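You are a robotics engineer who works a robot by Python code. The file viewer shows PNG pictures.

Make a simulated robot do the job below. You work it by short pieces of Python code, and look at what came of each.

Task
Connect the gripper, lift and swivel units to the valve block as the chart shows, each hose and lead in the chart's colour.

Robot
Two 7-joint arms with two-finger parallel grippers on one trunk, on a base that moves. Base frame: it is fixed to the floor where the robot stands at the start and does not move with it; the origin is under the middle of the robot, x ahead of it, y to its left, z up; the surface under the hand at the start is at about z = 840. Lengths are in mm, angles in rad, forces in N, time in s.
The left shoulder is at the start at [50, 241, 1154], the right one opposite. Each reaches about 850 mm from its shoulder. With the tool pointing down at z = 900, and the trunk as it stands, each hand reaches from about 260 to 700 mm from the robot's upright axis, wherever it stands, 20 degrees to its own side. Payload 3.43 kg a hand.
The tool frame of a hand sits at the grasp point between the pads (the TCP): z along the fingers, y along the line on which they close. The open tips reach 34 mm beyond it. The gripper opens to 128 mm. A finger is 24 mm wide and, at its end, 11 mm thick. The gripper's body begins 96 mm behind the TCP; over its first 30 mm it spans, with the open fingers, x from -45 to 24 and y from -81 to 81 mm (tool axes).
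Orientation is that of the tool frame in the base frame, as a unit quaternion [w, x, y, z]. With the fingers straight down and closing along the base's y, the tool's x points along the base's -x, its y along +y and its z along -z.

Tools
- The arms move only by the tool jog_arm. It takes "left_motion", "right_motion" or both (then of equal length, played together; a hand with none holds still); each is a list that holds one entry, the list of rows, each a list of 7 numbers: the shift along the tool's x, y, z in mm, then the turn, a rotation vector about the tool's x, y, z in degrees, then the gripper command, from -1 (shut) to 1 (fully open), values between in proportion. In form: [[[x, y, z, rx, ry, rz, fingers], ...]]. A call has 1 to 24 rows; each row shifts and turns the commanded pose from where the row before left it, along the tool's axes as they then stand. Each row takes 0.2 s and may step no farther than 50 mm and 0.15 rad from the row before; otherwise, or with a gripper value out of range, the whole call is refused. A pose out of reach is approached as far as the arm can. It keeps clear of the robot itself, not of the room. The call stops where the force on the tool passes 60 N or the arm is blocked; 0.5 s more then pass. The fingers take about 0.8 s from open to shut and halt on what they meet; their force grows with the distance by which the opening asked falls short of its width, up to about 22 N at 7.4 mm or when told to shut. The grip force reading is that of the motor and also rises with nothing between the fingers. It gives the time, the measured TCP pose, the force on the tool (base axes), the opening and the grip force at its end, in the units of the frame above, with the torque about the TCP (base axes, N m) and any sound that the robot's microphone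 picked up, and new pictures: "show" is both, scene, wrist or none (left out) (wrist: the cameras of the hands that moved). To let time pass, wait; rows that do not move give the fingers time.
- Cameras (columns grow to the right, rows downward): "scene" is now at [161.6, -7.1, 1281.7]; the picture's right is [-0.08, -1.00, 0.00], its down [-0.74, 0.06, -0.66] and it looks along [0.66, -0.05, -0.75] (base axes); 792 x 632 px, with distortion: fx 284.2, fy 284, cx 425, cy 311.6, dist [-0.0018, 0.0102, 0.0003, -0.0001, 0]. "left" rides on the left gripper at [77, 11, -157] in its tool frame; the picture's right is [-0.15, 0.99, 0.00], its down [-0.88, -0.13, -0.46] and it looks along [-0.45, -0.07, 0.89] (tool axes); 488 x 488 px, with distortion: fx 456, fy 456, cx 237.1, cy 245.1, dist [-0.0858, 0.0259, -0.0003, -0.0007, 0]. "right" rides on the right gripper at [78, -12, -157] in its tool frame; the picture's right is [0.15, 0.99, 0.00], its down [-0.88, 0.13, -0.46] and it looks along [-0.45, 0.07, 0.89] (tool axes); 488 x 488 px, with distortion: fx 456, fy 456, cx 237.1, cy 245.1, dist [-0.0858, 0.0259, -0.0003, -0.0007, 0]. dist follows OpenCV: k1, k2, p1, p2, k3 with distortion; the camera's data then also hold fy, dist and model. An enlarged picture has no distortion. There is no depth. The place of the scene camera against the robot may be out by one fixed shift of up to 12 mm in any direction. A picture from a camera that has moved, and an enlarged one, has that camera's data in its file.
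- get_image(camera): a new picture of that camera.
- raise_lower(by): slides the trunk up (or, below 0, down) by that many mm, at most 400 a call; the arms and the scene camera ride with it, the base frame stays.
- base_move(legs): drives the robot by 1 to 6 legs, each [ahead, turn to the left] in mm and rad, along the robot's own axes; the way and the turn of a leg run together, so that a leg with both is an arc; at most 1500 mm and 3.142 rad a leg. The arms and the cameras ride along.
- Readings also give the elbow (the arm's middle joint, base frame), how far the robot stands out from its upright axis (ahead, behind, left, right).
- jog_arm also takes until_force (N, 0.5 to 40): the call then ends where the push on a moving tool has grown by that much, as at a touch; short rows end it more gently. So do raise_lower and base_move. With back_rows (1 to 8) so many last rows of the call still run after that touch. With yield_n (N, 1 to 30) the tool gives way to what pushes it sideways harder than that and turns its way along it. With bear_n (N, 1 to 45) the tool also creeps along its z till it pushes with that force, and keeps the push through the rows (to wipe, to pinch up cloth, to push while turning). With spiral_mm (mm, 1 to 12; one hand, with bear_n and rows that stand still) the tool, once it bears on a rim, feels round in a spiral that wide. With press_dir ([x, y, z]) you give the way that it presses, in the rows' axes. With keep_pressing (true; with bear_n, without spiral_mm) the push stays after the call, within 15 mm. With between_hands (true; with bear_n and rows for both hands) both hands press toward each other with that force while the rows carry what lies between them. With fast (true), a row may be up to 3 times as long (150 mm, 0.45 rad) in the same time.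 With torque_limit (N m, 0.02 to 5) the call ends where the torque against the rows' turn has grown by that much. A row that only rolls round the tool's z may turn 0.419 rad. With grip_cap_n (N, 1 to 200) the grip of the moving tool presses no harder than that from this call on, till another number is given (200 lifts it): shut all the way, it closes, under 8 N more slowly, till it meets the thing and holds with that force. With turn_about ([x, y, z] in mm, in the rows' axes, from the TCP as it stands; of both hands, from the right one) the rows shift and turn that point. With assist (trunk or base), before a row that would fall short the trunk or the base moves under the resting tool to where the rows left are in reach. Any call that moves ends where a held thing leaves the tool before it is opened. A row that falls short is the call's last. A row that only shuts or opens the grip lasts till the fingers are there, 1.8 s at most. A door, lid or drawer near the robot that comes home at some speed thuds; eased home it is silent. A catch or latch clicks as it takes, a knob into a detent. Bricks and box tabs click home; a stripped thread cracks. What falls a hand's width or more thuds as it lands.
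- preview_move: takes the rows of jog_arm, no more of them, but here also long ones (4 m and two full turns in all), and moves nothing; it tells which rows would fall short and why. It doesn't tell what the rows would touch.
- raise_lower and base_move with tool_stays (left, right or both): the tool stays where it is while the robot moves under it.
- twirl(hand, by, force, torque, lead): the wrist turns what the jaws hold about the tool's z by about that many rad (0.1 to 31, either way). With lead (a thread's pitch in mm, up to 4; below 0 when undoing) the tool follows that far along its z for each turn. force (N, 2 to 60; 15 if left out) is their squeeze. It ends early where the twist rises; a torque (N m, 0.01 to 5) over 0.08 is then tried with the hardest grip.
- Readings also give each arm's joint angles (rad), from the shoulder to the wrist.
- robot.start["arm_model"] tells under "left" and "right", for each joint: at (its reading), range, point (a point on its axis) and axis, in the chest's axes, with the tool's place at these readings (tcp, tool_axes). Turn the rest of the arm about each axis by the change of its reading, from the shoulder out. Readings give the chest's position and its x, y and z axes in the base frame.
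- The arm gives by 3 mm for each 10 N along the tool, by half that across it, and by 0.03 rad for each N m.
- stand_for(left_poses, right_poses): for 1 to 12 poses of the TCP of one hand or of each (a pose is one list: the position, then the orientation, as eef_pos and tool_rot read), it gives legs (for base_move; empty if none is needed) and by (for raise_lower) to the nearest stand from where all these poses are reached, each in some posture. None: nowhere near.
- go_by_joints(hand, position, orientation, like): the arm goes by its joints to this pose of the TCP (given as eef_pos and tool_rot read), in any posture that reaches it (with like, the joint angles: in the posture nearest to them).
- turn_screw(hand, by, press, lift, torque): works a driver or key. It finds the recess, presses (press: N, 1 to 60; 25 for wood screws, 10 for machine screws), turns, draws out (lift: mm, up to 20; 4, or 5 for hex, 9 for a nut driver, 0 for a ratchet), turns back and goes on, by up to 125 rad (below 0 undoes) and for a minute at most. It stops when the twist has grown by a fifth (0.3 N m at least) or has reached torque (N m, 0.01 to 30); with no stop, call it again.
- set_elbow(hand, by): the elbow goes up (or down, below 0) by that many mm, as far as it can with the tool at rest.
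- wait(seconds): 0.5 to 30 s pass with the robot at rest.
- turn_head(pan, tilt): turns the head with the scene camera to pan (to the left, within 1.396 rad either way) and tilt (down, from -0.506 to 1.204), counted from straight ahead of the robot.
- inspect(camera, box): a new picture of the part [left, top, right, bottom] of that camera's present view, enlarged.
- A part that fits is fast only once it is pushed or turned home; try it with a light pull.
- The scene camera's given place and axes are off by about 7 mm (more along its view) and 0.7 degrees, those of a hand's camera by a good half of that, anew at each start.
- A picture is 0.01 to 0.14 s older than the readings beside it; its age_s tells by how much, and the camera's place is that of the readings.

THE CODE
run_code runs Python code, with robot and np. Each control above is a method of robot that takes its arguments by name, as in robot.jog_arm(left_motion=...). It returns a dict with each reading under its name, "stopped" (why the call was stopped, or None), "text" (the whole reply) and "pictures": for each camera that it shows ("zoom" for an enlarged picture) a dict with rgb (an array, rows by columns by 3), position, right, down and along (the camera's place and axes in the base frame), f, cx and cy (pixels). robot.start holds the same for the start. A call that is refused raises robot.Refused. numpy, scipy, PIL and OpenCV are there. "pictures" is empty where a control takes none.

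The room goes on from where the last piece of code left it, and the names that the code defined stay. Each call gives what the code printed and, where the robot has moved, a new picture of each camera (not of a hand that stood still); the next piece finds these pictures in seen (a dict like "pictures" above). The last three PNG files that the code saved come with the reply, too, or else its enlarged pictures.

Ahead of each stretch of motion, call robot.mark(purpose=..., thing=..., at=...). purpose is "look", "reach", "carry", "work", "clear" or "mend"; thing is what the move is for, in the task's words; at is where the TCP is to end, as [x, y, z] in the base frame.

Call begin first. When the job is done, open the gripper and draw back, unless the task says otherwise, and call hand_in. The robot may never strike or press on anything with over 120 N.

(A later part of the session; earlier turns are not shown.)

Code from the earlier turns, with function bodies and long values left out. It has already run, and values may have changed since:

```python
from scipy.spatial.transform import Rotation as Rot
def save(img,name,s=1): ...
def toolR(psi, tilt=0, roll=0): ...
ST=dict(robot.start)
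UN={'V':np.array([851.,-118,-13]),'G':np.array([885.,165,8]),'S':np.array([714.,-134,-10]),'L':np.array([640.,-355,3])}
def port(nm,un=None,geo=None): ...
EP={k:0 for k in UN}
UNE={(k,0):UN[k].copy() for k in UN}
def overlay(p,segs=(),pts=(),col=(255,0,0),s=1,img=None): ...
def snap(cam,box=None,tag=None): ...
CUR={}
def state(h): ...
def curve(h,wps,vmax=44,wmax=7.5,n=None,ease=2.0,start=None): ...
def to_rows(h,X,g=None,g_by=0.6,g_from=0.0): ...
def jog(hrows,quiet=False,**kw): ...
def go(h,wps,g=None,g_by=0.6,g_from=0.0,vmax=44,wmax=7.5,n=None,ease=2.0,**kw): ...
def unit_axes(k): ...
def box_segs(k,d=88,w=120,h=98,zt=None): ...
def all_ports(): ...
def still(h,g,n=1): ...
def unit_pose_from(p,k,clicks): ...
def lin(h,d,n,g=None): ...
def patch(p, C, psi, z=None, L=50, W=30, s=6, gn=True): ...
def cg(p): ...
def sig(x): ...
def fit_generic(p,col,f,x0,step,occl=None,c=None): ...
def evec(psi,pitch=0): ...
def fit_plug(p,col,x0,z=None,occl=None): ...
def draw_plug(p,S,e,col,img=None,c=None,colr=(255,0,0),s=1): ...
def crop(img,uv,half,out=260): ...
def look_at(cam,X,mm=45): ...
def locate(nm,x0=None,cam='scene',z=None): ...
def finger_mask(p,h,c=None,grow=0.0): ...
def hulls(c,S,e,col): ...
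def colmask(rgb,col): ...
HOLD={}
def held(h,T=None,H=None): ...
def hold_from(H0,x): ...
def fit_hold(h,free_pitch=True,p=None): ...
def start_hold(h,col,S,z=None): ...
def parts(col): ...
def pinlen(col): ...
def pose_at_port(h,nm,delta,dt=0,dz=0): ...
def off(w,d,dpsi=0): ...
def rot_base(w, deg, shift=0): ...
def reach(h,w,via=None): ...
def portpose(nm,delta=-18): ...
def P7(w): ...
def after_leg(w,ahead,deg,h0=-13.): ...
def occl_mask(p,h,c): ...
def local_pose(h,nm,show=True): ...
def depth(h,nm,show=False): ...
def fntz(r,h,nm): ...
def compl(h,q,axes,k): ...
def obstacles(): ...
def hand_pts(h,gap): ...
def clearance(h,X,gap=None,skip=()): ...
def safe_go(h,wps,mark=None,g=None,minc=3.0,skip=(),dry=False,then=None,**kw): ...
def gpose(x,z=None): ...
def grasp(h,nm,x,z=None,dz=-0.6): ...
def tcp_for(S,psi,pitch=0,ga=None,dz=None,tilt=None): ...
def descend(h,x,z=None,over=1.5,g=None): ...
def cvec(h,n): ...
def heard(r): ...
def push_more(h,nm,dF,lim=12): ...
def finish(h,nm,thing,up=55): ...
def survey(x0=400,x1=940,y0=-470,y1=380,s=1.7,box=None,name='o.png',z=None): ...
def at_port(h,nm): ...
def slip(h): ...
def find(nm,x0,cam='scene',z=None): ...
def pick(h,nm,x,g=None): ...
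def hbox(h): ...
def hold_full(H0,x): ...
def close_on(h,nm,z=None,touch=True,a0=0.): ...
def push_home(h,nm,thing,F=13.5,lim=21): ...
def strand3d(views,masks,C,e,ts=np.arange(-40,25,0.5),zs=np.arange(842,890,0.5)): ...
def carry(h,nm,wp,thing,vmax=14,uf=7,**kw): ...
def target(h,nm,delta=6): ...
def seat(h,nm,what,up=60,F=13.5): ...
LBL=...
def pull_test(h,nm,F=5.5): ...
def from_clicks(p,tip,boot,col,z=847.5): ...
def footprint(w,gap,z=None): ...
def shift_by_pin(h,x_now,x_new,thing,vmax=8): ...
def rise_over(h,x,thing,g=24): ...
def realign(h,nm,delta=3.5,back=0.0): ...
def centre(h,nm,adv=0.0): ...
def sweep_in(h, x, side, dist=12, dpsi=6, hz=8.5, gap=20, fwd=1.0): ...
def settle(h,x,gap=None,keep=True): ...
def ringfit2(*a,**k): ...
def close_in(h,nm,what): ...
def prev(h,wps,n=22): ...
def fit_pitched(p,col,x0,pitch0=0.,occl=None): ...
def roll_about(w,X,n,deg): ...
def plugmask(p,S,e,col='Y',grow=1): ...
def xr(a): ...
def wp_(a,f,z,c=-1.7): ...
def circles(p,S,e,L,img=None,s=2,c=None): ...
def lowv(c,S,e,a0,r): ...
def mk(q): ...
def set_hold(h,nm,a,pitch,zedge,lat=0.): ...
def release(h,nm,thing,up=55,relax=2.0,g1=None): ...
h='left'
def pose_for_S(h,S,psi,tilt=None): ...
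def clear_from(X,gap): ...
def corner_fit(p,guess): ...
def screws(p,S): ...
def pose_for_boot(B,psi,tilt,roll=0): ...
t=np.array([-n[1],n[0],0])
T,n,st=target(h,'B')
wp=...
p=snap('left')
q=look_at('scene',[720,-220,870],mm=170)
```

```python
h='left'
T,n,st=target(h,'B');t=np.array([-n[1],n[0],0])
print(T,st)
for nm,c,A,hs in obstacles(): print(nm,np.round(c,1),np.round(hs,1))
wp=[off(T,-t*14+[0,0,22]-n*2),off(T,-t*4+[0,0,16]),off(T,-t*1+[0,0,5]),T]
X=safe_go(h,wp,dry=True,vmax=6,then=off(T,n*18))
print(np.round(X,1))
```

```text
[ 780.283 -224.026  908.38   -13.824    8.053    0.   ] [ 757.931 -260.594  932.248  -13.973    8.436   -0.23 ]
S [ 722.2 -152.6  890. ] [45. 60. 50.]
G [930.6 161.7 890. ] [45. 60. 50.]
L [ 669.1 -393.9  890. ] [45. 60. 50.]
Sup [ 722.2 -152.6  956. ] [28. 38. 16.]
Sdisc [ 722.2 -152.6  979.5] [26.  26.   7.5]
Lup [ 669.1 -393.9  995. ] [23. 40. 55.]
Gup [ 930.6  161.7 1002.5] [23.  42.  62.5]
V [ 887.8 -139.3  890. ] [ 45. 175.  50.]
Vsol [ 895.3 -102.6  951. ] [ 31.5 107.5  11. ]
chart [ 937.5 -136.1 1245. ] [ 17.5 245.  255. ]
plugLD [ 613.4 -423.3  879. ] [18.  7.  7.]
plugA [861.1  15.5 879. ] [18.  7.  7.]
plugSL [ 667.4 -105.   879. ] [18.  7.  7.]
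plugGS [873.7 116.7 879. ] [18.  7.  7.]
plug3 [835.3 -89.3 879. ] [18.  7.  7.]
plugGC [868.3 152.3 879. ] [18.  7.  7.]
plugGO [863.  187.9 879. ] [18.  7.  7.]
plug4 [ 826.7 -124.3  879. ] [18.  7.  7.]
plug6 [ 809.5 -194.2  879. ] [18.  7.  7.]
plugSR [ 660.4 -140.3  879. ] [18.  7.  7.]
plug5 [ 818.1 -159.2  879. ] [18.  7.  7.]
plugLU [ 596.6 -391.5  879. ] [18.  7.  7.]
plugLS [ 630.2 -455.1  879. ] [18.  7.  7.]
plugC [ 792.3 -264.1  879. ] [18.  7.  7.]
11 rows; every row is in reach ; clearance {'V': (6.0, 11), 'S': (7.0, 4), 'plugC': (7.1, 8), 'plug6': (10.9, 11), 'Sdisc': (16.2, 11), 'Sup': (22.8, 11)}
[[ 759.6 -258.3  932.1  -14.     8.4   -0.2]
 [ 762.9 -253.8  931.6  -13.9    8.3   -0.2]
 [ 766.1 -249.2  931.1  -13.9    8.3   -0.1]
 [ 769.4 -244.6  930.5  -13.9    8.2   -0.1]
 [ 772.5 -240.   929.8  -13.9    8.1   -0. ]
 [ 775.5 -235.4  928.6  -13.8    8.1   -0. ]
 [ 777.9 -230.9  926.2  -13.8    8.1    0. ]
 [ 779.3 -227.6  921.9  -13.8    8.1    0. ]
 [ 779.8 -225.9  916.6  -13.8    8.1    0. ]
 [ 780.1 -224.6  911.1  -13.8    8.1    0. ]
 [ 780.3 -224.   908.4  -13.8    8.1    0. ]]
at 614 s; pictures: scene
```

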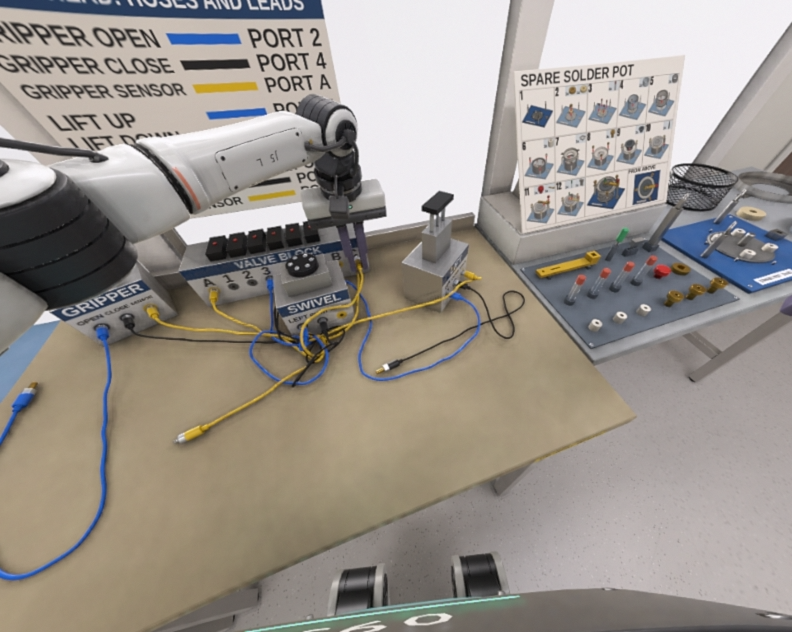

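```python
r=carry(h,'B',wp,'swivel sensor lead (yellow) to port B',vmax=6,uf=8)
print(r['stopped'],ST['left_force'])
q=look_at('scene',[720,-220,870],mm=170);save(q['rgb'],'b.png')
```

```text
11 rows; every row is in reach ; clearance {'V': (6.0, 11), 'S': (7.0, 4), 'plugC': (7.1, 8), 'plug6': (10.9, 11), 'Sdisc': (16.2, 11), 'Sup': (22.8, 11)}
left t 617.1 stop: None state [ 778.9 -224.3  911.   -13.9    7.9   -0.3] F [-2.3, -2.1, 3.2]  gap 12.2 22.4 q [ 1.57  0.2  -1.62  0.85 -1.64  1.44 -2.24] chest z 1154.9
    ["left joints allow a turn about the tool's z of: [0.698, -5.236]"]
rings [('B', [0.23, 0.17], 51)] corr ntz [-0.07 -0.17 -0.05] cost 0.0 
 tip-port (n,t,z) [-7.45 -0.96  3.28] axis t,z deg [-0.05 -0.14]
 slip [(-1.33, -2.67, 0.06), (0.78, -0.22, 0.81)] err [-6.45 -0.96  2.48]
None [-2.3, -2.1, 3.2]
at 617 s; pictures: scene, left, a.png, b.png
```

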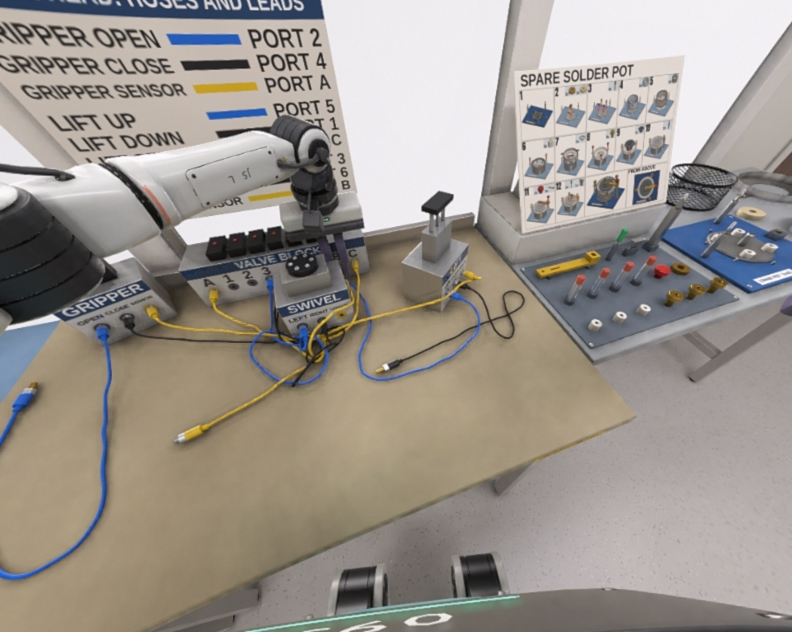

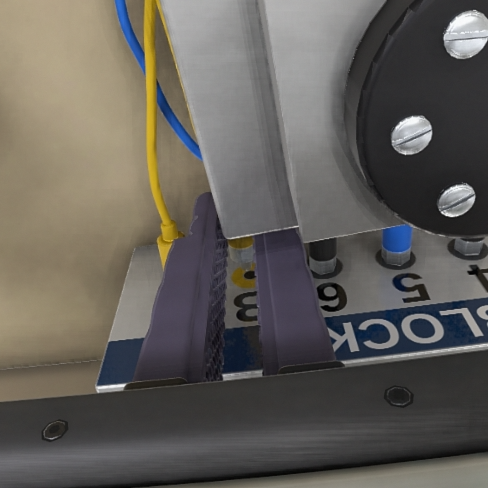

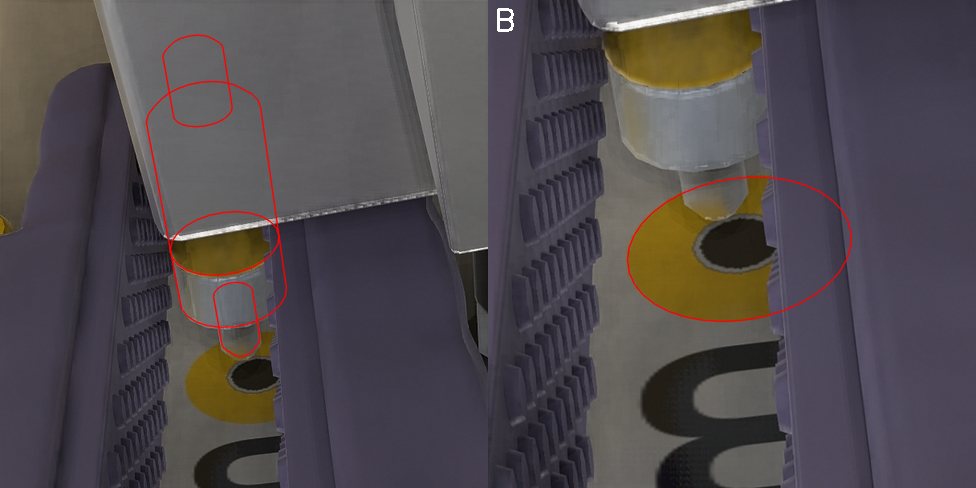

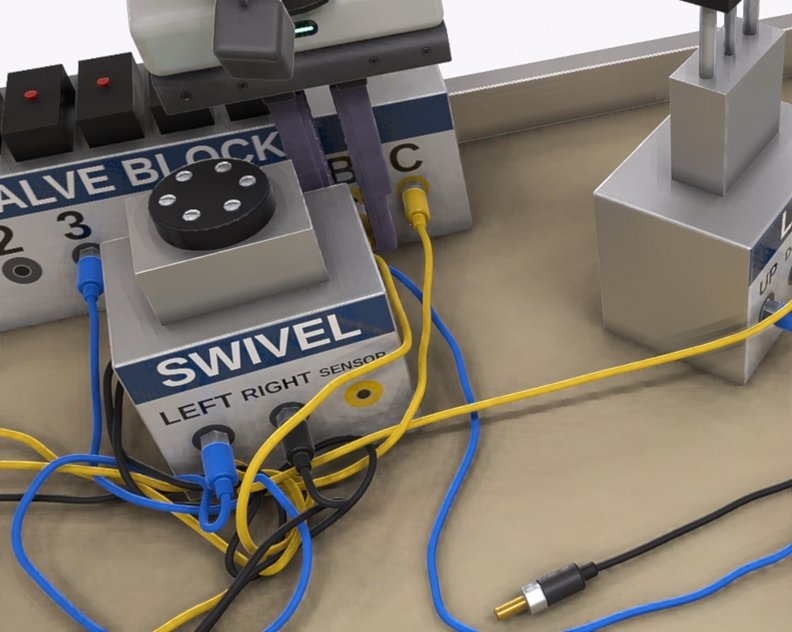

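```python
err=close_in(h,'B','swivel sensor lead (yellow)');print(err,ST['left_force'],fntz({'left_force':ST['left_force']},h,'B') if False else '')
```

```text
left t 617.9 stop: None state [ 782.3 -224.9  907.8  -13.9    7.8    0. ] F [-2.4, -0.9, 2.4]  gap 12.2 21.7 q [ 1.57  0.19 -1.62  0.81 -1.64  1.44 -2.26] chest z 1154.9
    ["left joints allow a turn about the tool's z of: [0.698, -5.236]"]
rings [('B', [-0.67, 0.29], 42)] corr ntz [-0.09  0.52 -0.11] cost 0.2 
 tip-port (n,t,z) [-4.09  0.25 -0.05] axis t,z deg [-0.07 -0.31]
 slip [(-1.33, -2.67, 0.38), (0.44, -0.11, 0.82)] err [-3.09  0.25 -0.85]
[-3.091  0.248 -0.851] [-2.4, -0.9, 2.4]
at 618 s; pictures: scene, left, a.png
```

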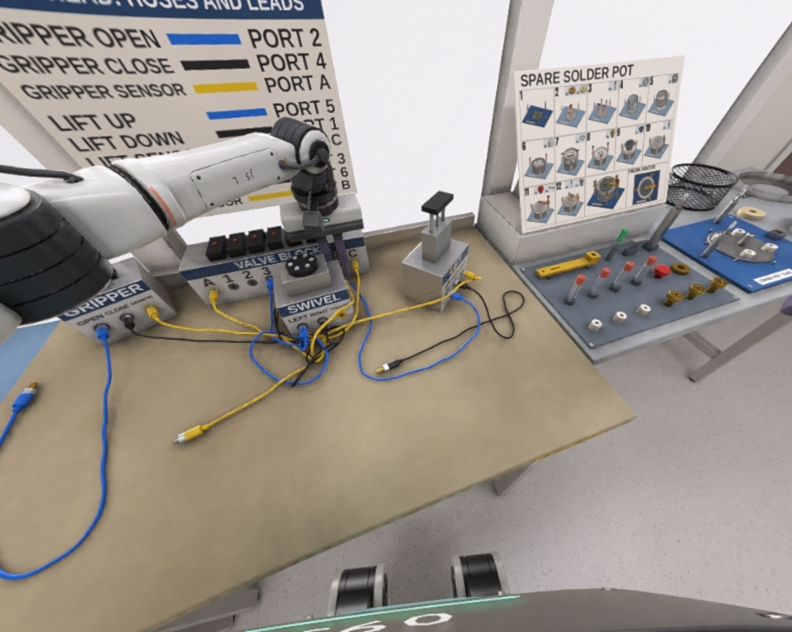

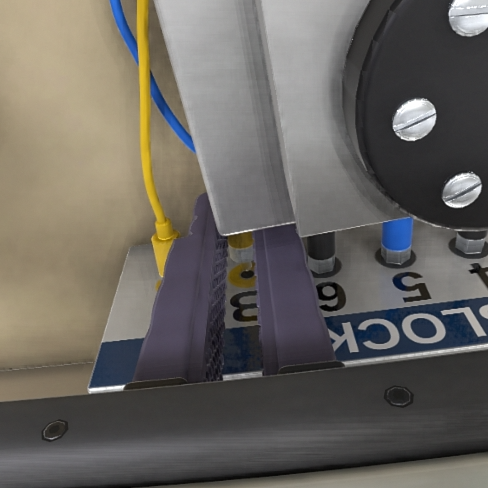

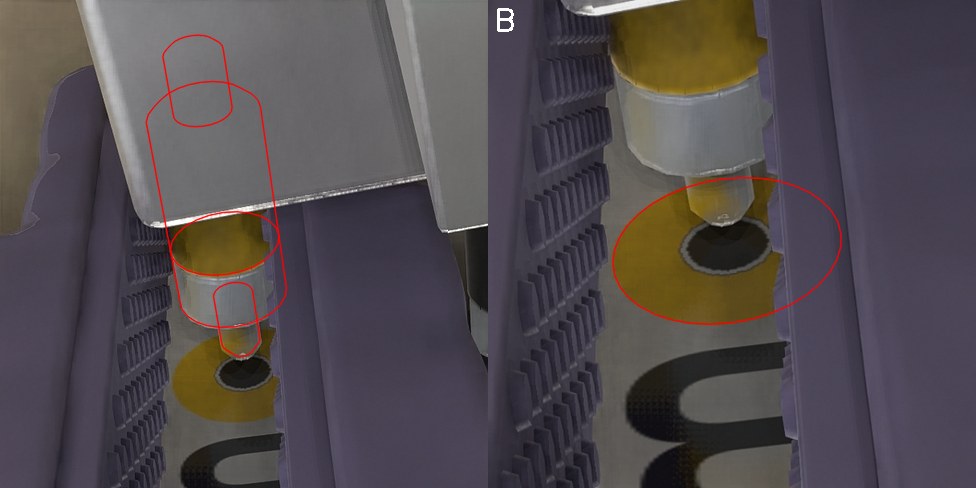

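```python
r=push_home(h,'B','swivel sensor lead (yellow) into '+LBL['B'],F=15);save(HOLD[h]['img'],'a.png');print(HOLD[h]['snap'])
q=look_at('scene',[720,-220,870],mm=170);save(q['rgb'],'b.png')
```

```text
left t 620.1 stop: None state [ 795.2 -227.1  908.8  -14.2    6.8    0.1] F [-18.6, 4.4, 4.4] [-18.45, 3.46, 4.06] gap 12.2 22.1 q [ 1.56  0.11 -1.62  0.63 -1.62  1.45 -2.37] chest z 1155.0
    ["left joints allow a turn about the tool's z of: [0.524, -5.411]", 'heard: snap']
 F ntz [-18.7  -1.    4.1] tip [8.65 0.4  0.55] slip [(-0.33, 0.0, 0.71), (-0.78, -0.11, 0.79)]
True
at 620 s; pictures: scene, left, a.png, b.png
```

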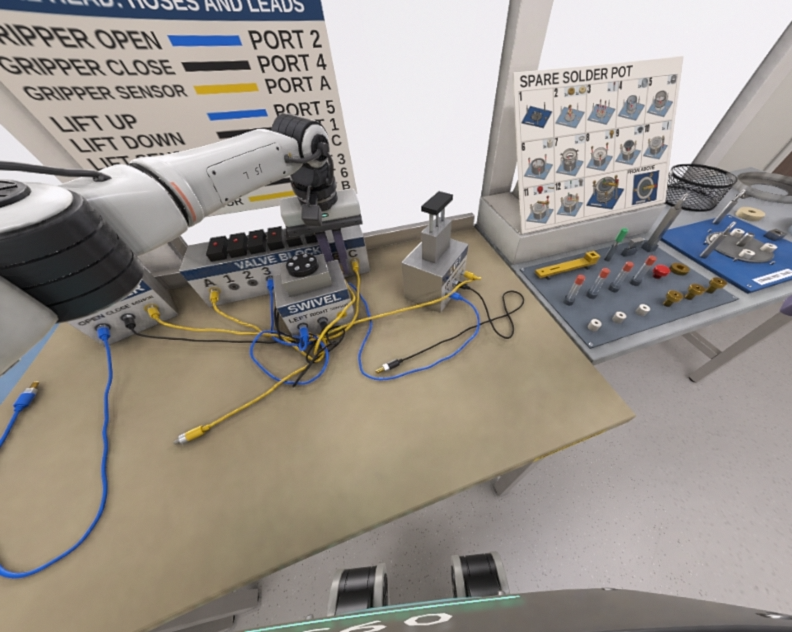

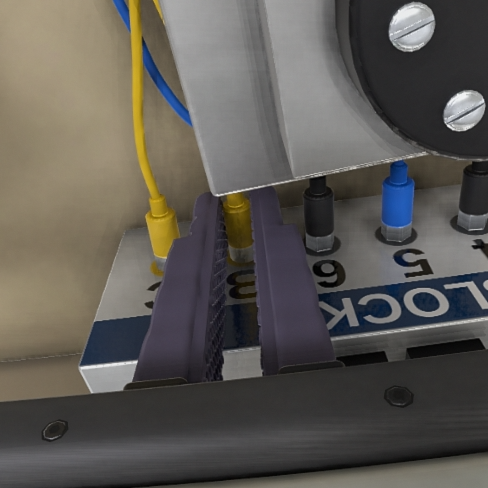

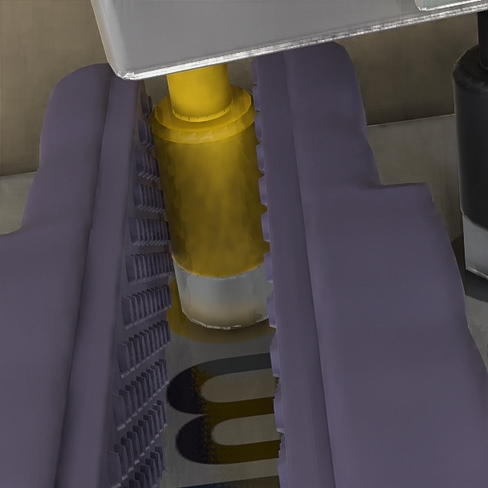

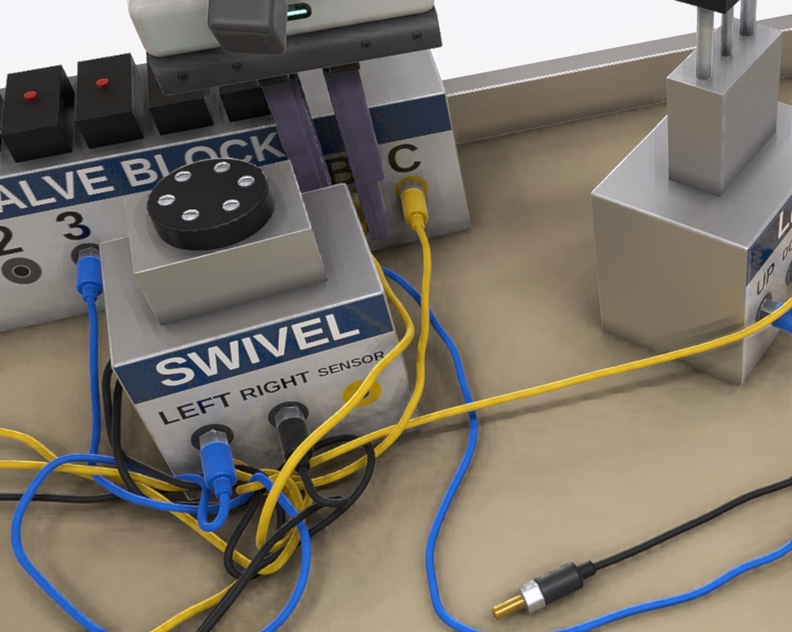

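```python
ok=pull_test(h,'B');print(ok,HOLD[h]['relax'])
st=state(h);P,R=CUR[h]
X=[off(st,n*HOLD[h]['relax']-R[:,2]*u) for u in np.linspace(0,115,12)]
print(clear_from(X,21),clear_from(X,27))
save(HOLD[h]['img2'],'a.png')
```

```text
left t 621.2 stop: None state [ 794.2 -226.7  908.3  -13.9    8.3    0.1] F [0.9, -3.1, 1.8] [1.09, -2.31, 2.28] gap 12.2 21.5 q [ 1.57  0.15 -1.62  0.73 -1.64  1.44 -2.31] chest z 1155.3
    ["left joints allow a turn about the tool's z of: [0.698, -5.236]"]
 pull F ntz [ 1.6 -2.   2.3] tip [8.28 0.67 0.92] slip [(-1.33, 2.67, 0.31), (-0.78, -0.11, 0.79)] CHECK
False 0.7026415520381118
{'S': (24.3, 2), 'Sdisc': (27.1, 0), 'V': (7.5, 0), 'plug6': (6.2, 0), 'plugC': (7.8, 1)} {'S': (24.5, 5), 'Sdisc': (27.1, 0), 'V': (7.5, 0), 'Vsol': (29.6, 0), 'plug6': (3.2, 0), 'plugC': (4.8, 1)}
at 621 s; pictures: scene, a.png
```

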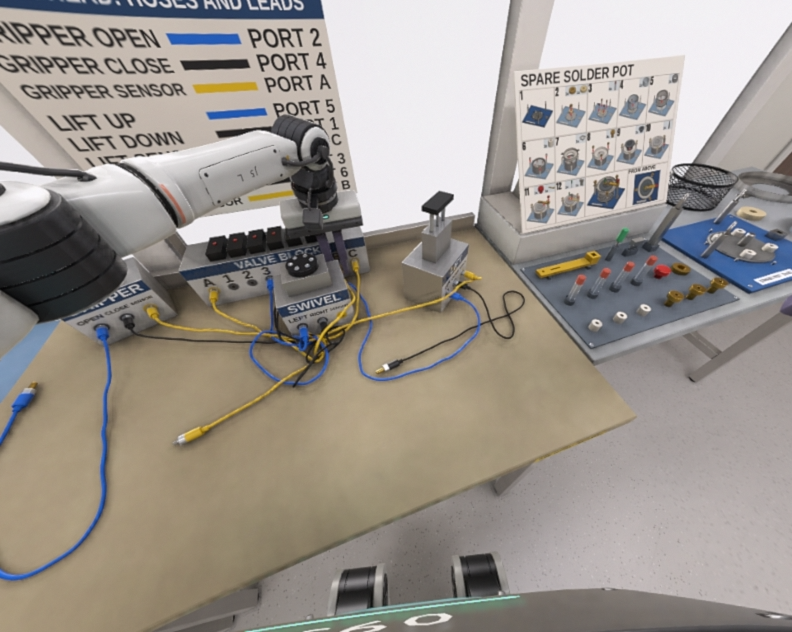

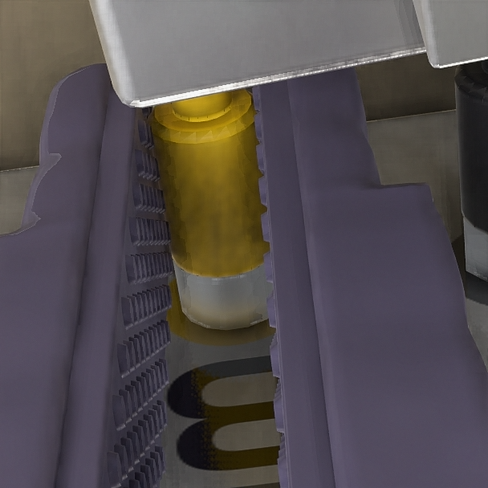

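```python
H=HOLD[h];c=cvec(h,n)*0.9
r=jog({h:lin(h,-c*3.0,1)+still(h,0,2)},show='none');Fp=fntz(r,h,'B');d=depth(h,'B');print(Fp,d)
if Fp[0]>2.5 and d[0]>7.6:
    release(h,'B','swivel sensor lead (yellow) in '+LBL['B'],up=115,relax=float(Fp[0]*(c@n)),g1=21)
    q=look_at('scene',[720,-220,870],mm=170);save(q['rgb'],'b.png')
    p=look_at('left',port('B')[0],mm=60);save(p['rgb'],'a.png')
```

```text
left t 621.9 stop: None state [ 793.7 -226.9  907.8  -13.8    8.5    0.2] F [4.4, -1.8, 2.4] [3.88, -1.58, 1.55] gap 12.2 22.1 q [ 1.57  0.15 -1.63  0.74 -1.64  1.44 -2.3 ] chest z 1155.3
    ["left joints allow a turn about the tool's z of: [0.698, -5.236]"]
[ 4.1 -0.6  1.6] [7.973 0.524 0.462]
left t 624.0 stop: None state [ 780.  -223.1 1021.6  -13.8    8.     0.3] F [0.1, 0.2, -0.4]  gap 21.0 0.0 q [ 1.75  0.16 -1.57  0.76 -1.58  1.63 -2.29] chest z 1155.3
    ["left joints allow a turn about the tool's z of: [0.698, -5.236]"]
at 624 s; pictures: scene, left, b.png, a.png
```

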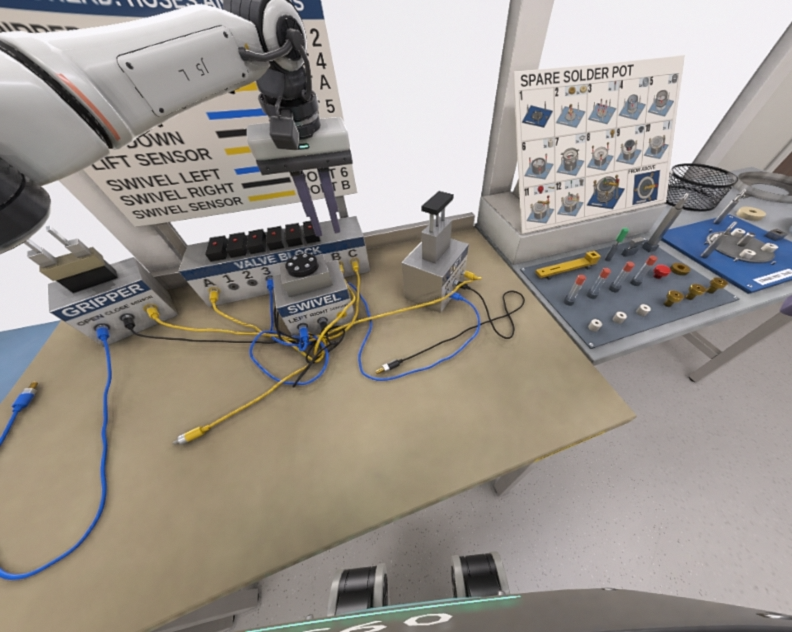

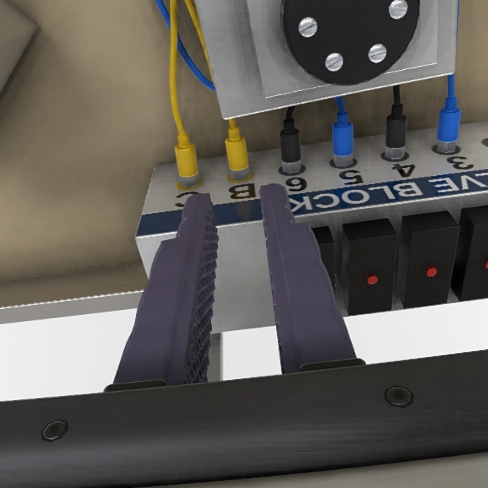

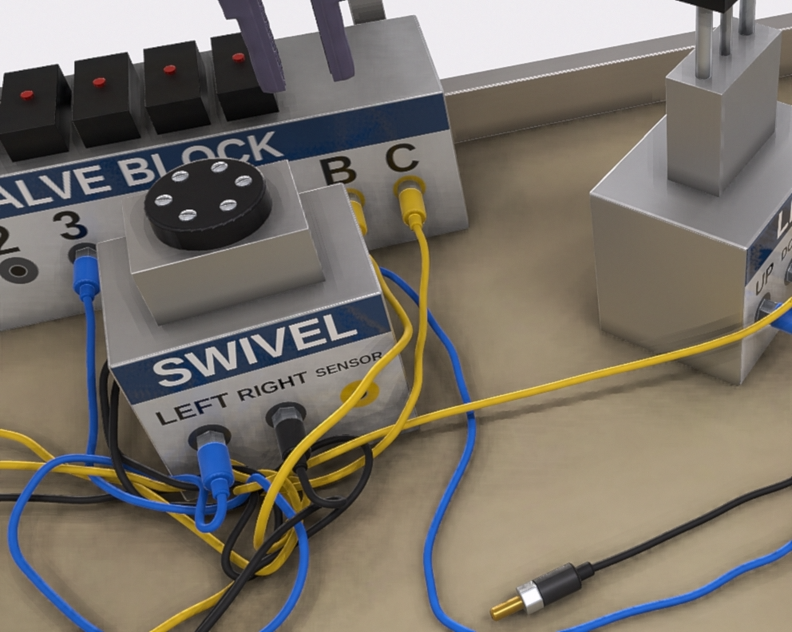

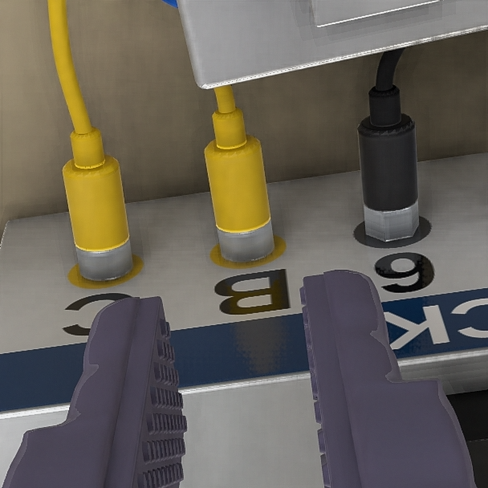

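```python
q=look_at('scene',[680,-400,960],mm=190);save(q['rgb'],'b.png')
print(state('right'),UN,UNE.keys(),EP if 'EP' in globals() else None)
```

```text
[ 227.509 -606.872 1060.775  -75.037   19.891   -0.034] {'V': array([ 844.139, -128.586,  -13.824]), 'G': array([886.13 , 154.958,   8.555]), 'S': array([ 678.043, -143.784,  -11.239]), 'L': array([ 629.301, -414.876,   27.852])} dict_keys([('V', 0), ('G', 0), ('S', 0), ('L', 0), ('S', 1), ('S', 2), ('L', 1)]) {'V': 0, 'G': 0, 'S': 2, 'L': 1}
at 624 s; pictures: b.png
```

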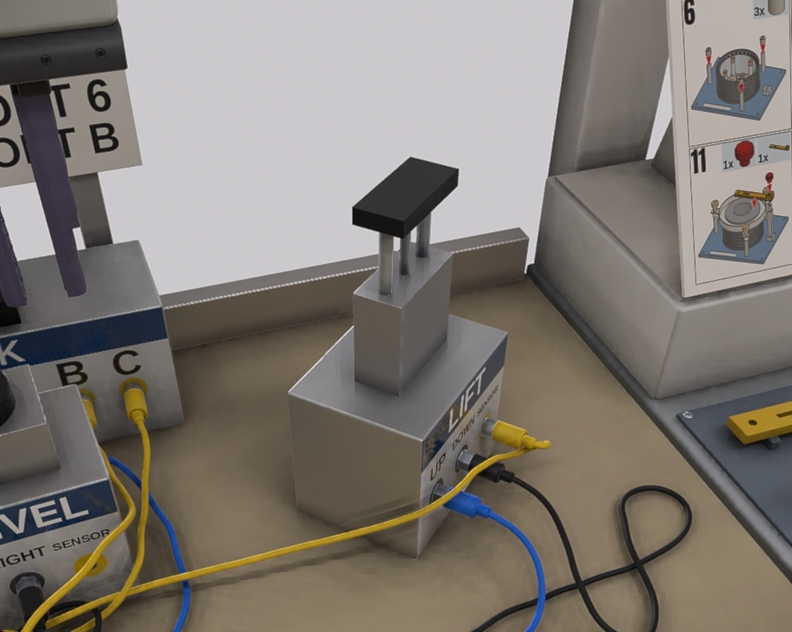

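```python
nL,tL=unit_axes('L');O=np.r_[UN['L'][:2],0]
def bx(s0,s1,t0,t1,z0,z1):
    c=[O+nL*s0+tL*t1,O+nL*s0+tL*t0,O+nL*s1+tL*t0,O+nL*s1+tL*t1];a=np.array([0,0,z0]);b=np.array([0,0,z1])
    return [(c[i]+a,c[(i+1)%4]+a) for i in range(4)]+[(c[i]+b,c[(i+1)%4]+b) for i in range(4)]+[(c[i]+a,c[i]+b) for i in range(4)]
im=overlay(cg(q),bx(0,90,-60,60,840.5,940)+bx(30,60,-36,36,940,1010)+bx(30,60,-36,36,1055,1065),img=q['rgb']);save(im,'a.png')
```

```text
at 624 s; pictures: a.png
```

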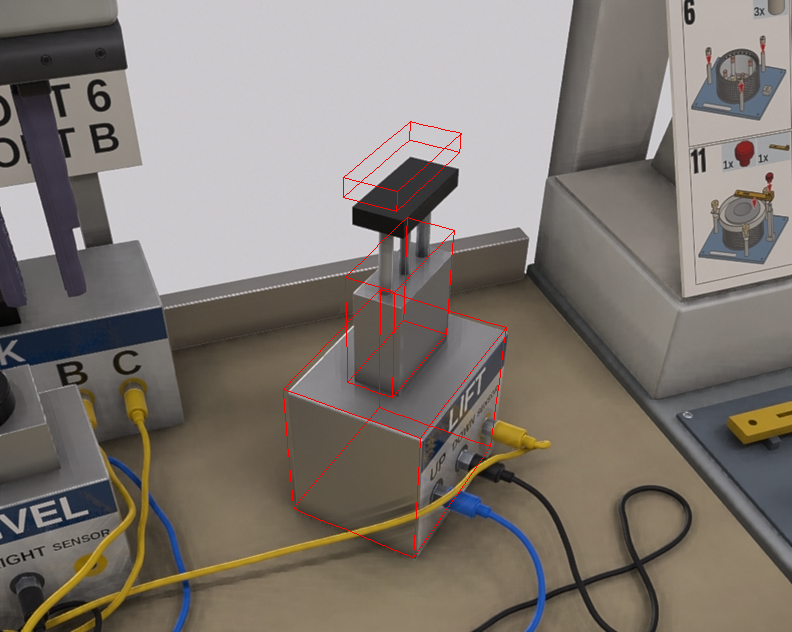

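```python
c=cg(q)
def bp(c,u,v,z):
    d=c['along']+c['right']*(u-c['cx'])/c['f']+c['down']*(v-c['cy'])/c['f'];return c['position']+d*(z-c['position'][2])/d[2]
for uv in [(530,272),(660,415),(790,565),(660,395),(790,368)]: print(uv,bp(c,*uv,840.5).round(0))
for z in (900,920): print(z,bp(c,680,308,z).round(0),bp(c,550,178,z).round(0))
def bodyp(u,s,tt):
    a=np.radians(u[2]);return np.r_[u[:2],0]+np.array([np.cos(a),np.sin(a),0])*s+np.array([-np.sin(a),np.cos(a),0])*tt
u0=UN['L'];u1=UNE[('L',0)]
for f in np.linspace(0,1,5):
    a=np.radians(u1[2]-u0[2])*f;C=np.array([745,-387,0.]);print(f,(C+Rot.from_euler('z',a).apply(bodyp(u0,10,-60)-C)).round(1))
print(bodyp(u1,10,-60))
hr='right'
for psi,tilt,roll in [(15,25,0),(15,35,0),(15,25,10),(30,25,0),(60,25,0),(60,35,0),(100,20,0)]:
    R=toolR(psi,tilt,roll);tip=bodyp(u0,10,-60-12-20)+[0,0,890];w=np.r_[tip-R[:,2]*28,psi,tilt,roll]
    print(psi,tilt,roll,w.round(0),R[:,2].round(2),reach(hr,w))
```

```text
(530, 272) [ 819. -638.  840.]
(660, 415) [ 617. -593.  840.]
(790, 565) [ 466. -556.  840.]
(660, 395) [ 634. -610.  840.]
(790, 368) [ 602. -718.  840.]
900 [ 651. -628.  900.] [ 853. -679.  900.]
920 [ 632. -602.  920.] [ 823. -650.  920.]
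0.0 [ 666.2 -463.3    0. ]
0.25 [ 658.4 -454.2    0. ]
0.5 [ 651.6 -444.4    0. ]
0.75 [ 645.9 -433.9    0. ]
1.0 [ 641.4 -422.9    0. ]
[ 641.336 -422.731    0.   ]
15 25 0 [ 670. -495.  915.   15.   25.    0.] [ 0.41  0.11 -0.91] 17-20:joint 7 at its end (1 is a
15 35 0 [ 666. -496.  913.   15.   35.    0.] [ 0.55  0.15 -0.82] 18-20:joint 7 at its end (1 is a
15 25 10 [ 671. -499.  915.   15.   25.   10.] [ 0.37  0.26 -0.89] 17-20:joint 7 at its end (1 is a
30 25 0 [ 671. -497.  915.   30.   25.    0.] [ 0.37  0.21 -0.91] 15-20:joint 7 at its end (1 is a
60 25 0 [ 675. -502.  915.   60.   25.    0.] [ 0.21  0.37 -0.91] 12-20:joint 7 at its end (1 is a
60 35 0 [ 673. -505.  913.   60.   35.    0.] [ 0.29  0.5  -0.82] 12-20:joint 7 at its end (1 is a
100 20 0 [ 683. -501.  916.  100.   20.    0.] [-0.06  0.34 -0.94] 9-20:joint 7 at its end (1 is a
at 624 s; pictures: scene
```

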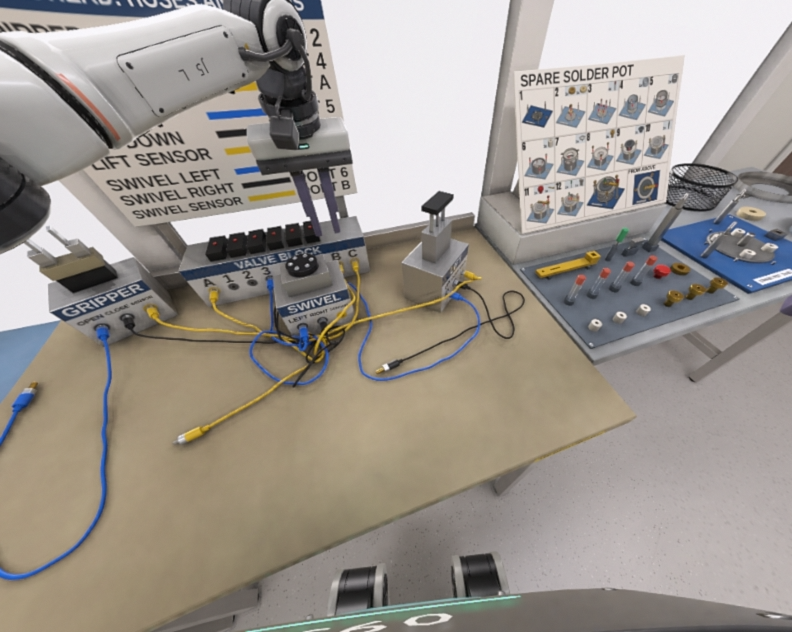

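```python
def tipcorner(R,tL):
    Hp=np.array([[x,y,34] for x in(-12,12) for y in(-11.5,11.5)],float);d=(Hp@R.T)@tL;return Hp[np.argmax(d)]
res=[]
for psi in(-45,-30,-15,-5):
  for tilt in(15,25,35):
    for roll in(15,25,35):
        R=toolR(psi,tilt,roll);k=tipcorner(R,tL);w=np.r_[bodyp(u0,10,-60)+[0,0,895]-R@k,psi,tilt,roll]
        Hp=hand_pts(hr,0.5);P=w[:3]+Hp@R.T;out={}
        for nm,c_,A,hs in obstacles():
            if nm not in('L','Lup','plugLS'): continue
            qq=np.abs((P-c_)@A.T)-hs;d=(np.linalg.norm(np.maximum(qq,0),axis=1)+np.minimum(qq.max(1),0))
            out[nm]=round(float(d[Hp[:,2]<10].min() if nm=='L' else d.min()),1)
        print(psi,tilt,roll,k,w[:3].round(0),R[:,2].round(2),out,reach(hr,w))
```

```text
-45 15 15 [12.  11.5 34. ] [ 654. -480.  927.] [ 0.36 -0.01 -0.93] {'L': -0.8, 'Lup': 9.3, 'plugLS': 21.1} ok
-45 15 25 [12.  11.5 34. ] [ 650. -483.  923.] [ 0.47  0.11 -0.88] {'L': 3.8, 'Lup': 32.1, 'plugLS': 20.5} ok
-45 15 35 [12.  11.5 34. ] [ 647. -486.  918.] [ 0.57  0.21 -0.79] {'L': 8.0, 'Lup': 40.6, 'plugLS': 19.9} ok
-45 25 15 [12.  11.5 34. ] [ 649. -475.  927.] [ 0.46 -0.13 -0.88] {'L': 0.2, 'Lup': 10.4, 'plugLS': 21.1} ok
-45 25 25 [12.  11.5 34. ] [ 646. -479.  923.] [ 0.57 -0.03 -0.82] {'L': 4.0, 'Lup': 33.2, 'plugLS': 20.5} ok
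-45 25 35 [12.  11.5 34. ] [ 642. -482.  918.] [ 0.67  0.07 -0.74] {'L': 8.4, 'Lup': 39.9, 'plugLS': 19.9} ok
-45 35 15 [12.  11.5 34. ] [ 645. -471.  926.] [ 0.56 -0.26 -0.79] {'L': -0.3, 'Lup': 15.7, 'plugLS': 20.8} ok
-45 35 25 [12.  11.5 34. ] [ 642. -474.  922.] [ 0.65 -0.16 -0.74] {'L': 4.7, 'Lup': 33.9, 'plugLS': 19.4} ok
-45 35 35 [12.  11.5 34. ] [ 639. -477.  917.] [ 0.74 -0.07 -0.67] {'L': 8.3, 'Lup': 39.9, 'plugLS': 17.0} ok
-30 15 15 [12.  11.5 34. ] [ 658. -482.  927.] [ 0.35  0.09 -0.93] {'L': 0.3, 'Lup': 15.5, 'plugLS': 21.7} ok
-30 15 25 [12.  11.5 34. ] [ 656. -487.  923.] [ 0.43  0.22 -0.88] {'L': 4.3, 'Lup': 36.7, 'plugLS': 21.7} ok
-30 15 35 [12.  11.5 34. ] [ 654. -491.  918.] [ 0.5   0.35 -0.79] {'L': 8.3, 'Lup': 42.9, 'plugLS': 21.7} ok
-30 25 15 [12.  11.5 34. ] [ 653. -479.  927.] [ 0.48 -0.01 -0.88] {'L': 2.1, 'Lup': 16.6, 'plugLS': 21.7} ok
-30 25 25 [12.  11.5 34. ] [ 650. -484.  923.] [ 0.56  0.12 -0.82] {'L': 6.1, 'Lup': 37.7, 'plugLS': 21.7} ok
-30 25 35 [12.  11.5 34. ] [ 648. -487.  918.] [ 0.63  0.24 -0.74] {'L': 9.8, 'Lup': 42.7, 'plugLS': 21.7} ok
-30 35 15 [12.  11.5 34. ] [ 648. -476.  926.] [ 0.6  -0.1  -0.79] {'L': 0.6, 'Lup': 27.5, 'plugLS': 21.7} ok
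-30 35 25 [12.  11.5 34. ] [ 645. -480.  922.] [ 0.67  0.01 -0.74] {'L': 5.0, 'Lup': 37.8, 'plugLS': 21.7} ok
-30 35 35 [12.  11.5 34. ] [ 643. -484.  917.] [ 0.73  0.12 -0.67] {'L': 9.6, 'Lup': 43.1, 'plugLS': 21.6} ok
-15 15 15 [12.  11.5 34. ] [ 664. -484.  927.] [ 0.31  0.17 -0.93] {'L': 0.6, 'Lup': 15.9, 'plugLS': 21.6} ok
-15 15 25 [12.  11.5 34. ] [ 662. -489.  923.] [ 0.36  0.33 -0.88] {'L': 5.2, 'Lup': 39.6, 'plugLS': 21.7} ok
-15 15 35 [12.  11.5 34. ] [ 661. -493.  918.] [ 0.39  0.47 -0.79] {'L': 9.6, 'Lup': 44.5, 'plugLS': 21.7} 19-20:joint 7 at its end (1 is a
-15 25 15 [12.  11.5 34. ] [ 658. -482.  927.] [ 0.47  0.12 -0.88] {'L': 3.9, 'Lup': 22.5, 'plugLS': 21.6} ok
-15 25 25 [12.  11.5 34. ] [ 656. -487.  923.] [ 0.51  0.26 -0.82] {'L': 7.0, 'Lup': 39.6, 'plugLS': 21.7} ok
-15 25 35 [12.  11.5 34. ] [ 655. -491.  918.] [ 0.54  0.39 -0.74] {'L': 10.1, 'Lup': 44.8, 'plugLS': 21.7} ok
-15 35 15 [12.  11.5 34. ] [ 652. -480.  926.] [ 0.61  0.06 -0.79] {'L': 1.1, 'Lup': 33.2, 'plugLS': 21.6} ok
-15 35 25 [12.  11.5 34. ] [ 650. -485.  922.] [ 0.64  0.19 -0.74] {'L': 6.3, 'Lup': 39.5, 'plugLS': 21.7} ok
-15 35 35 [12.  11.5 34. ] [ 649. -489.  917.] [ 0.68  0.31 -0.67] {'L': 11.0, 'Lup': 44.4, 'plugLS': 21.7} ok
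-5 15 15 [12.  11.5 34. ] [ 667. -484.  927.] [ 0.28  0.23 -0.93] {'L': 1.9, 'Lup': 15.4, 'plugLS': 21.6} 19-20:joint 7 at its end (1 is a
-5 15 25 [12.  11.5 34. ] [ 667. -489.  923.] [ 0.29  0.38 -0.88] {'L': 6.6, 'Lup': 40.0, 'plugLS': 21.6} 18-20:joint 7 at its end (1 is a
-5 15 35 [12.  11.5 34. ] [ 666. -493.  918.] [ 0.31  0.53 -0.79] {'L': 11.0, 'Lup': 45.1, 'plugLS': 21.7} 17-20:joint 7 at its end (1 is a
-5 25 15 [12.  11.5 34. ] [ 661. -483.  927.] [ 0.44  0.2  -0.88] {'L': 4.3, 'Lup': 26.1, 'plugLS': 21.6} ok
-5 25 25 [12.  11.5 34. ] [ 660. -488.  923.] [ 0.45  0.34 -0.82] {'L': 7.2, 'Lup': 39.9, 'plugLS': 21.6} 19-20:joint 7 at its end (1 is a
-5 25 35 [12.  11.5 34. ] [ 660. -493.  918.] [ 0.47  0.48 -0.74] {'L': 10.8, 'Lup': 44.8, 'plugLS': 21.7} 18-20:joint 7 at its end (1 is a
-5 35 15 [12.  11.5 34. ] [ 655. -482.  926.] [ 0.59  0.16 -0.79] {'L': 2.7, 'Lup': 34.1, 'plugLS': 21.6} ok
-5 35 25 [12.  11.5 34. ] [ 654. -487.  922.] [ 0.6   0.29 -0.74] {'L': 7.7, 'Lup': 40.4, 'plugLS': 21.6} ok
-5 35 35 [12.  11.5 34. ] [ 654. -492.  917.] [ 0.61  0.42 -0.67] {'L': 12.2, 'Lup': 44.7, 'plugLS': 21.7} 19-20:joint 7 at its end (1 is a
at 624 s; pictures: scene
```

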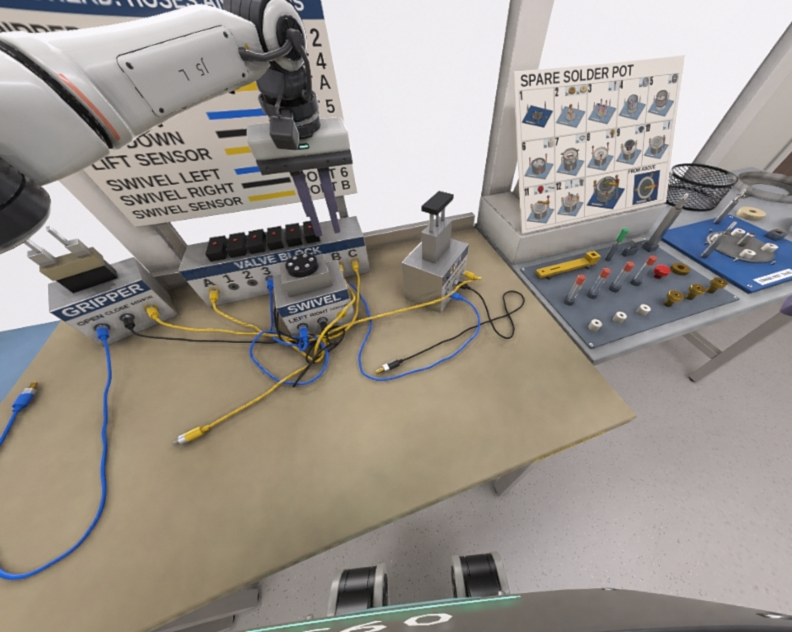

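```python
def pushpose(u,psi,s=13,gap=0,tilt=25,roll=30,z=895):
    a=np.radians(u[2]);tt=np.array([-np.sin(a),np.cos(a),0]);R=toolR(psi,tilt,roll);k=tipcorner(R,tt)
    return np.r_[bodyp(u,s,-60-gap)+[0,0,z]-R@k,psi,tilt,roll]
A=pushpose(u0,-20,gap=25)
wpr=[np.r_[430,-560,1060,-50,22,12],off(A,[-45,-10,85]),A]
X=safe_go(hr,wpr,dry=True,g=1,minc=12,then=pushpose(u1,-35));print(X.round(0))
safe_go(hr,wpr,('mend','lift unit: go to its right side to set it back'),g=1,minc=12)
p=snap('right');save(overlay(cg(p),box_segs('L',d=90,h=100),img=p['rgb']),'a.png')
q=look_at('scene',[680,-400,930],mm=190);save(q['rgb'],'b.png')
```

```text
13 rows; every row is in reach ; clearance {'L': (16.5, 12)}
[[ 248. -602. 1061.  -73.   20.    1.]
 [ 288. -593. 1060.  -67.   21.    4.]
 [ 328. -584. 1058.  -62.   21.    6.]
 [ 369. -574. 1056.  -57.   21.    9.]
 [ 409. -565. 1053.  -52.   22.   12.]
 [ 449. -556. 1048.  -46.   22.   15.]
 [ 489. -548. 1041.  -41.   23.   18.]
 [ 528. -539. 1032.  -35.   24.   21.]
 [ 566. -531. 1018.  -29.   24.   25.]
 [ 601. -523.  997.  -25.   25.   27.]
 [ 632. -517.  970.  -22.   25.   29.]
 [ 657. -511.  938.  -20.   25.   30.]
 [ 668. -509.  920.  -20.   25.   30.]]
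13 rows; every row is in reach ; clearance {'L': (16.5, 12)}
right t 627.0 stop: None state [ 668.4 -507.6  922.3  -19.9   25.2   30. ] F [0.3, -0.3, -1.1]  gap 0.2 17.2 q [ 1.55  0.62 -1.7   1.05 -1.1   0.88 -2.91] chest z 1152.9
    ["right joints allow a turn about the tool's z of: [6.283, 0.0]"]
at 627 s; pictures: scene, right, a.png, b.png
```

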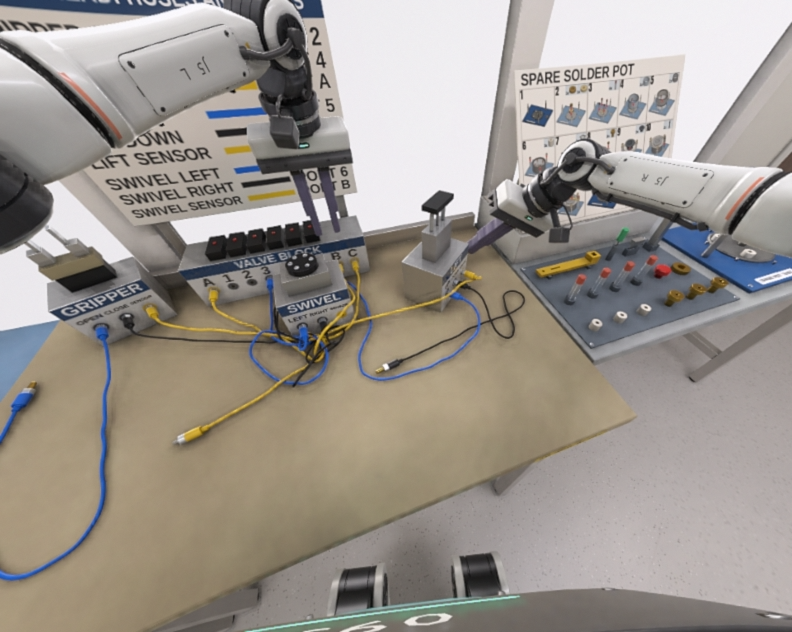

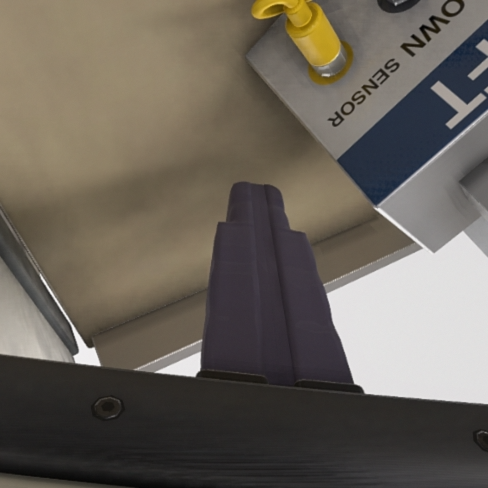

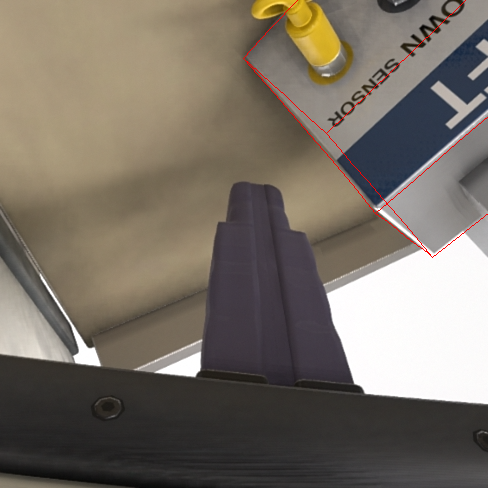

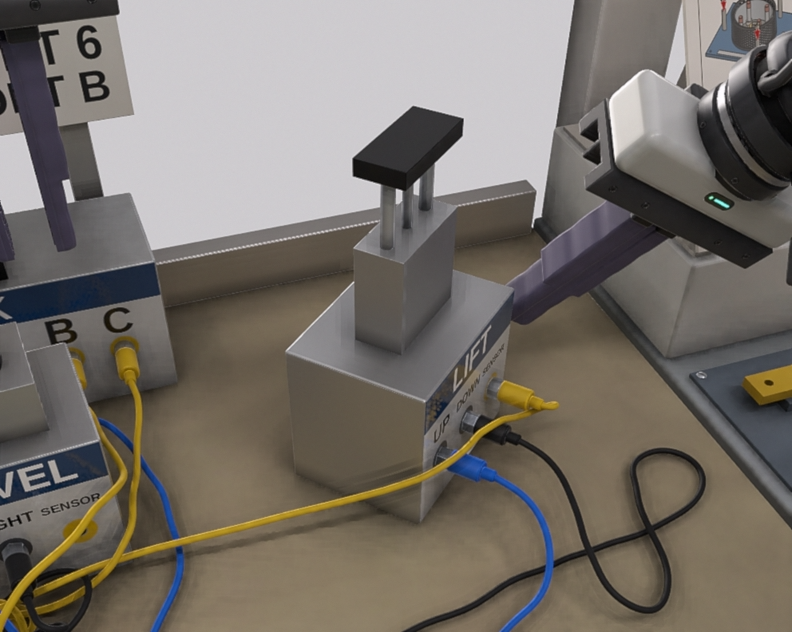

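```python
def umid(f):
    a=np.radians(u1[2]-u0[2])*f;C=np.array([745,-387,0.]);Pp=C+Rot.from_euler('z',a).apply(np.r_[u0[:2],0]-C);return np.r_[Pp[:2],u0[2]+np.degrees(a)]
W=[pushpose(u0,-22,s=12,gap=2),pushpose(umid(0.5),-28,s=11,gap=-3),pushpose(u1,-35,s=10,gap=-3)]
X=curve(hr,W,vmax=5,ease=1.5);print(len(X),robot.preview_move(right_motion=[to_rows(hr,X)])['text'])
robot.mark(purpose='mend',thing='lift unit: nudge back to where it stood',at=[float(v) for v in X[-1][:3]])
r=go(hr,W,None,vmax=5,ease=1.5,until_force=30,show='none')
p=snap('right');q=look_at('scene',[680,-400,930],mm=190)
UN['L']=np.array(u1,float);save(overlay(cg(p),box_segs('L',d=90,h=100),img=p['rgb']),'a.png');save(overlay(cg(q),box_segs('L',d=90,h=100),img=q['rgb']),'b.png');UN['L']=np.array(u0)
```

```text
17 every row is in reach
right t 630.9 stop: None state [ 618.4 -457.   918.8  -35.8   25.4   29.1] F [-5.8, -19.6, 0.7]  gap 0.2 17.6 q [ 1.78  0.75 -2.02  1.63 -1.61  0.61 -1.95] chest z 1155.6
    ["right joints allow a turn about the tool's z of: [4.887, -1.047]"]
at 631 s; pictures: scene, right, a.png, b.png
```

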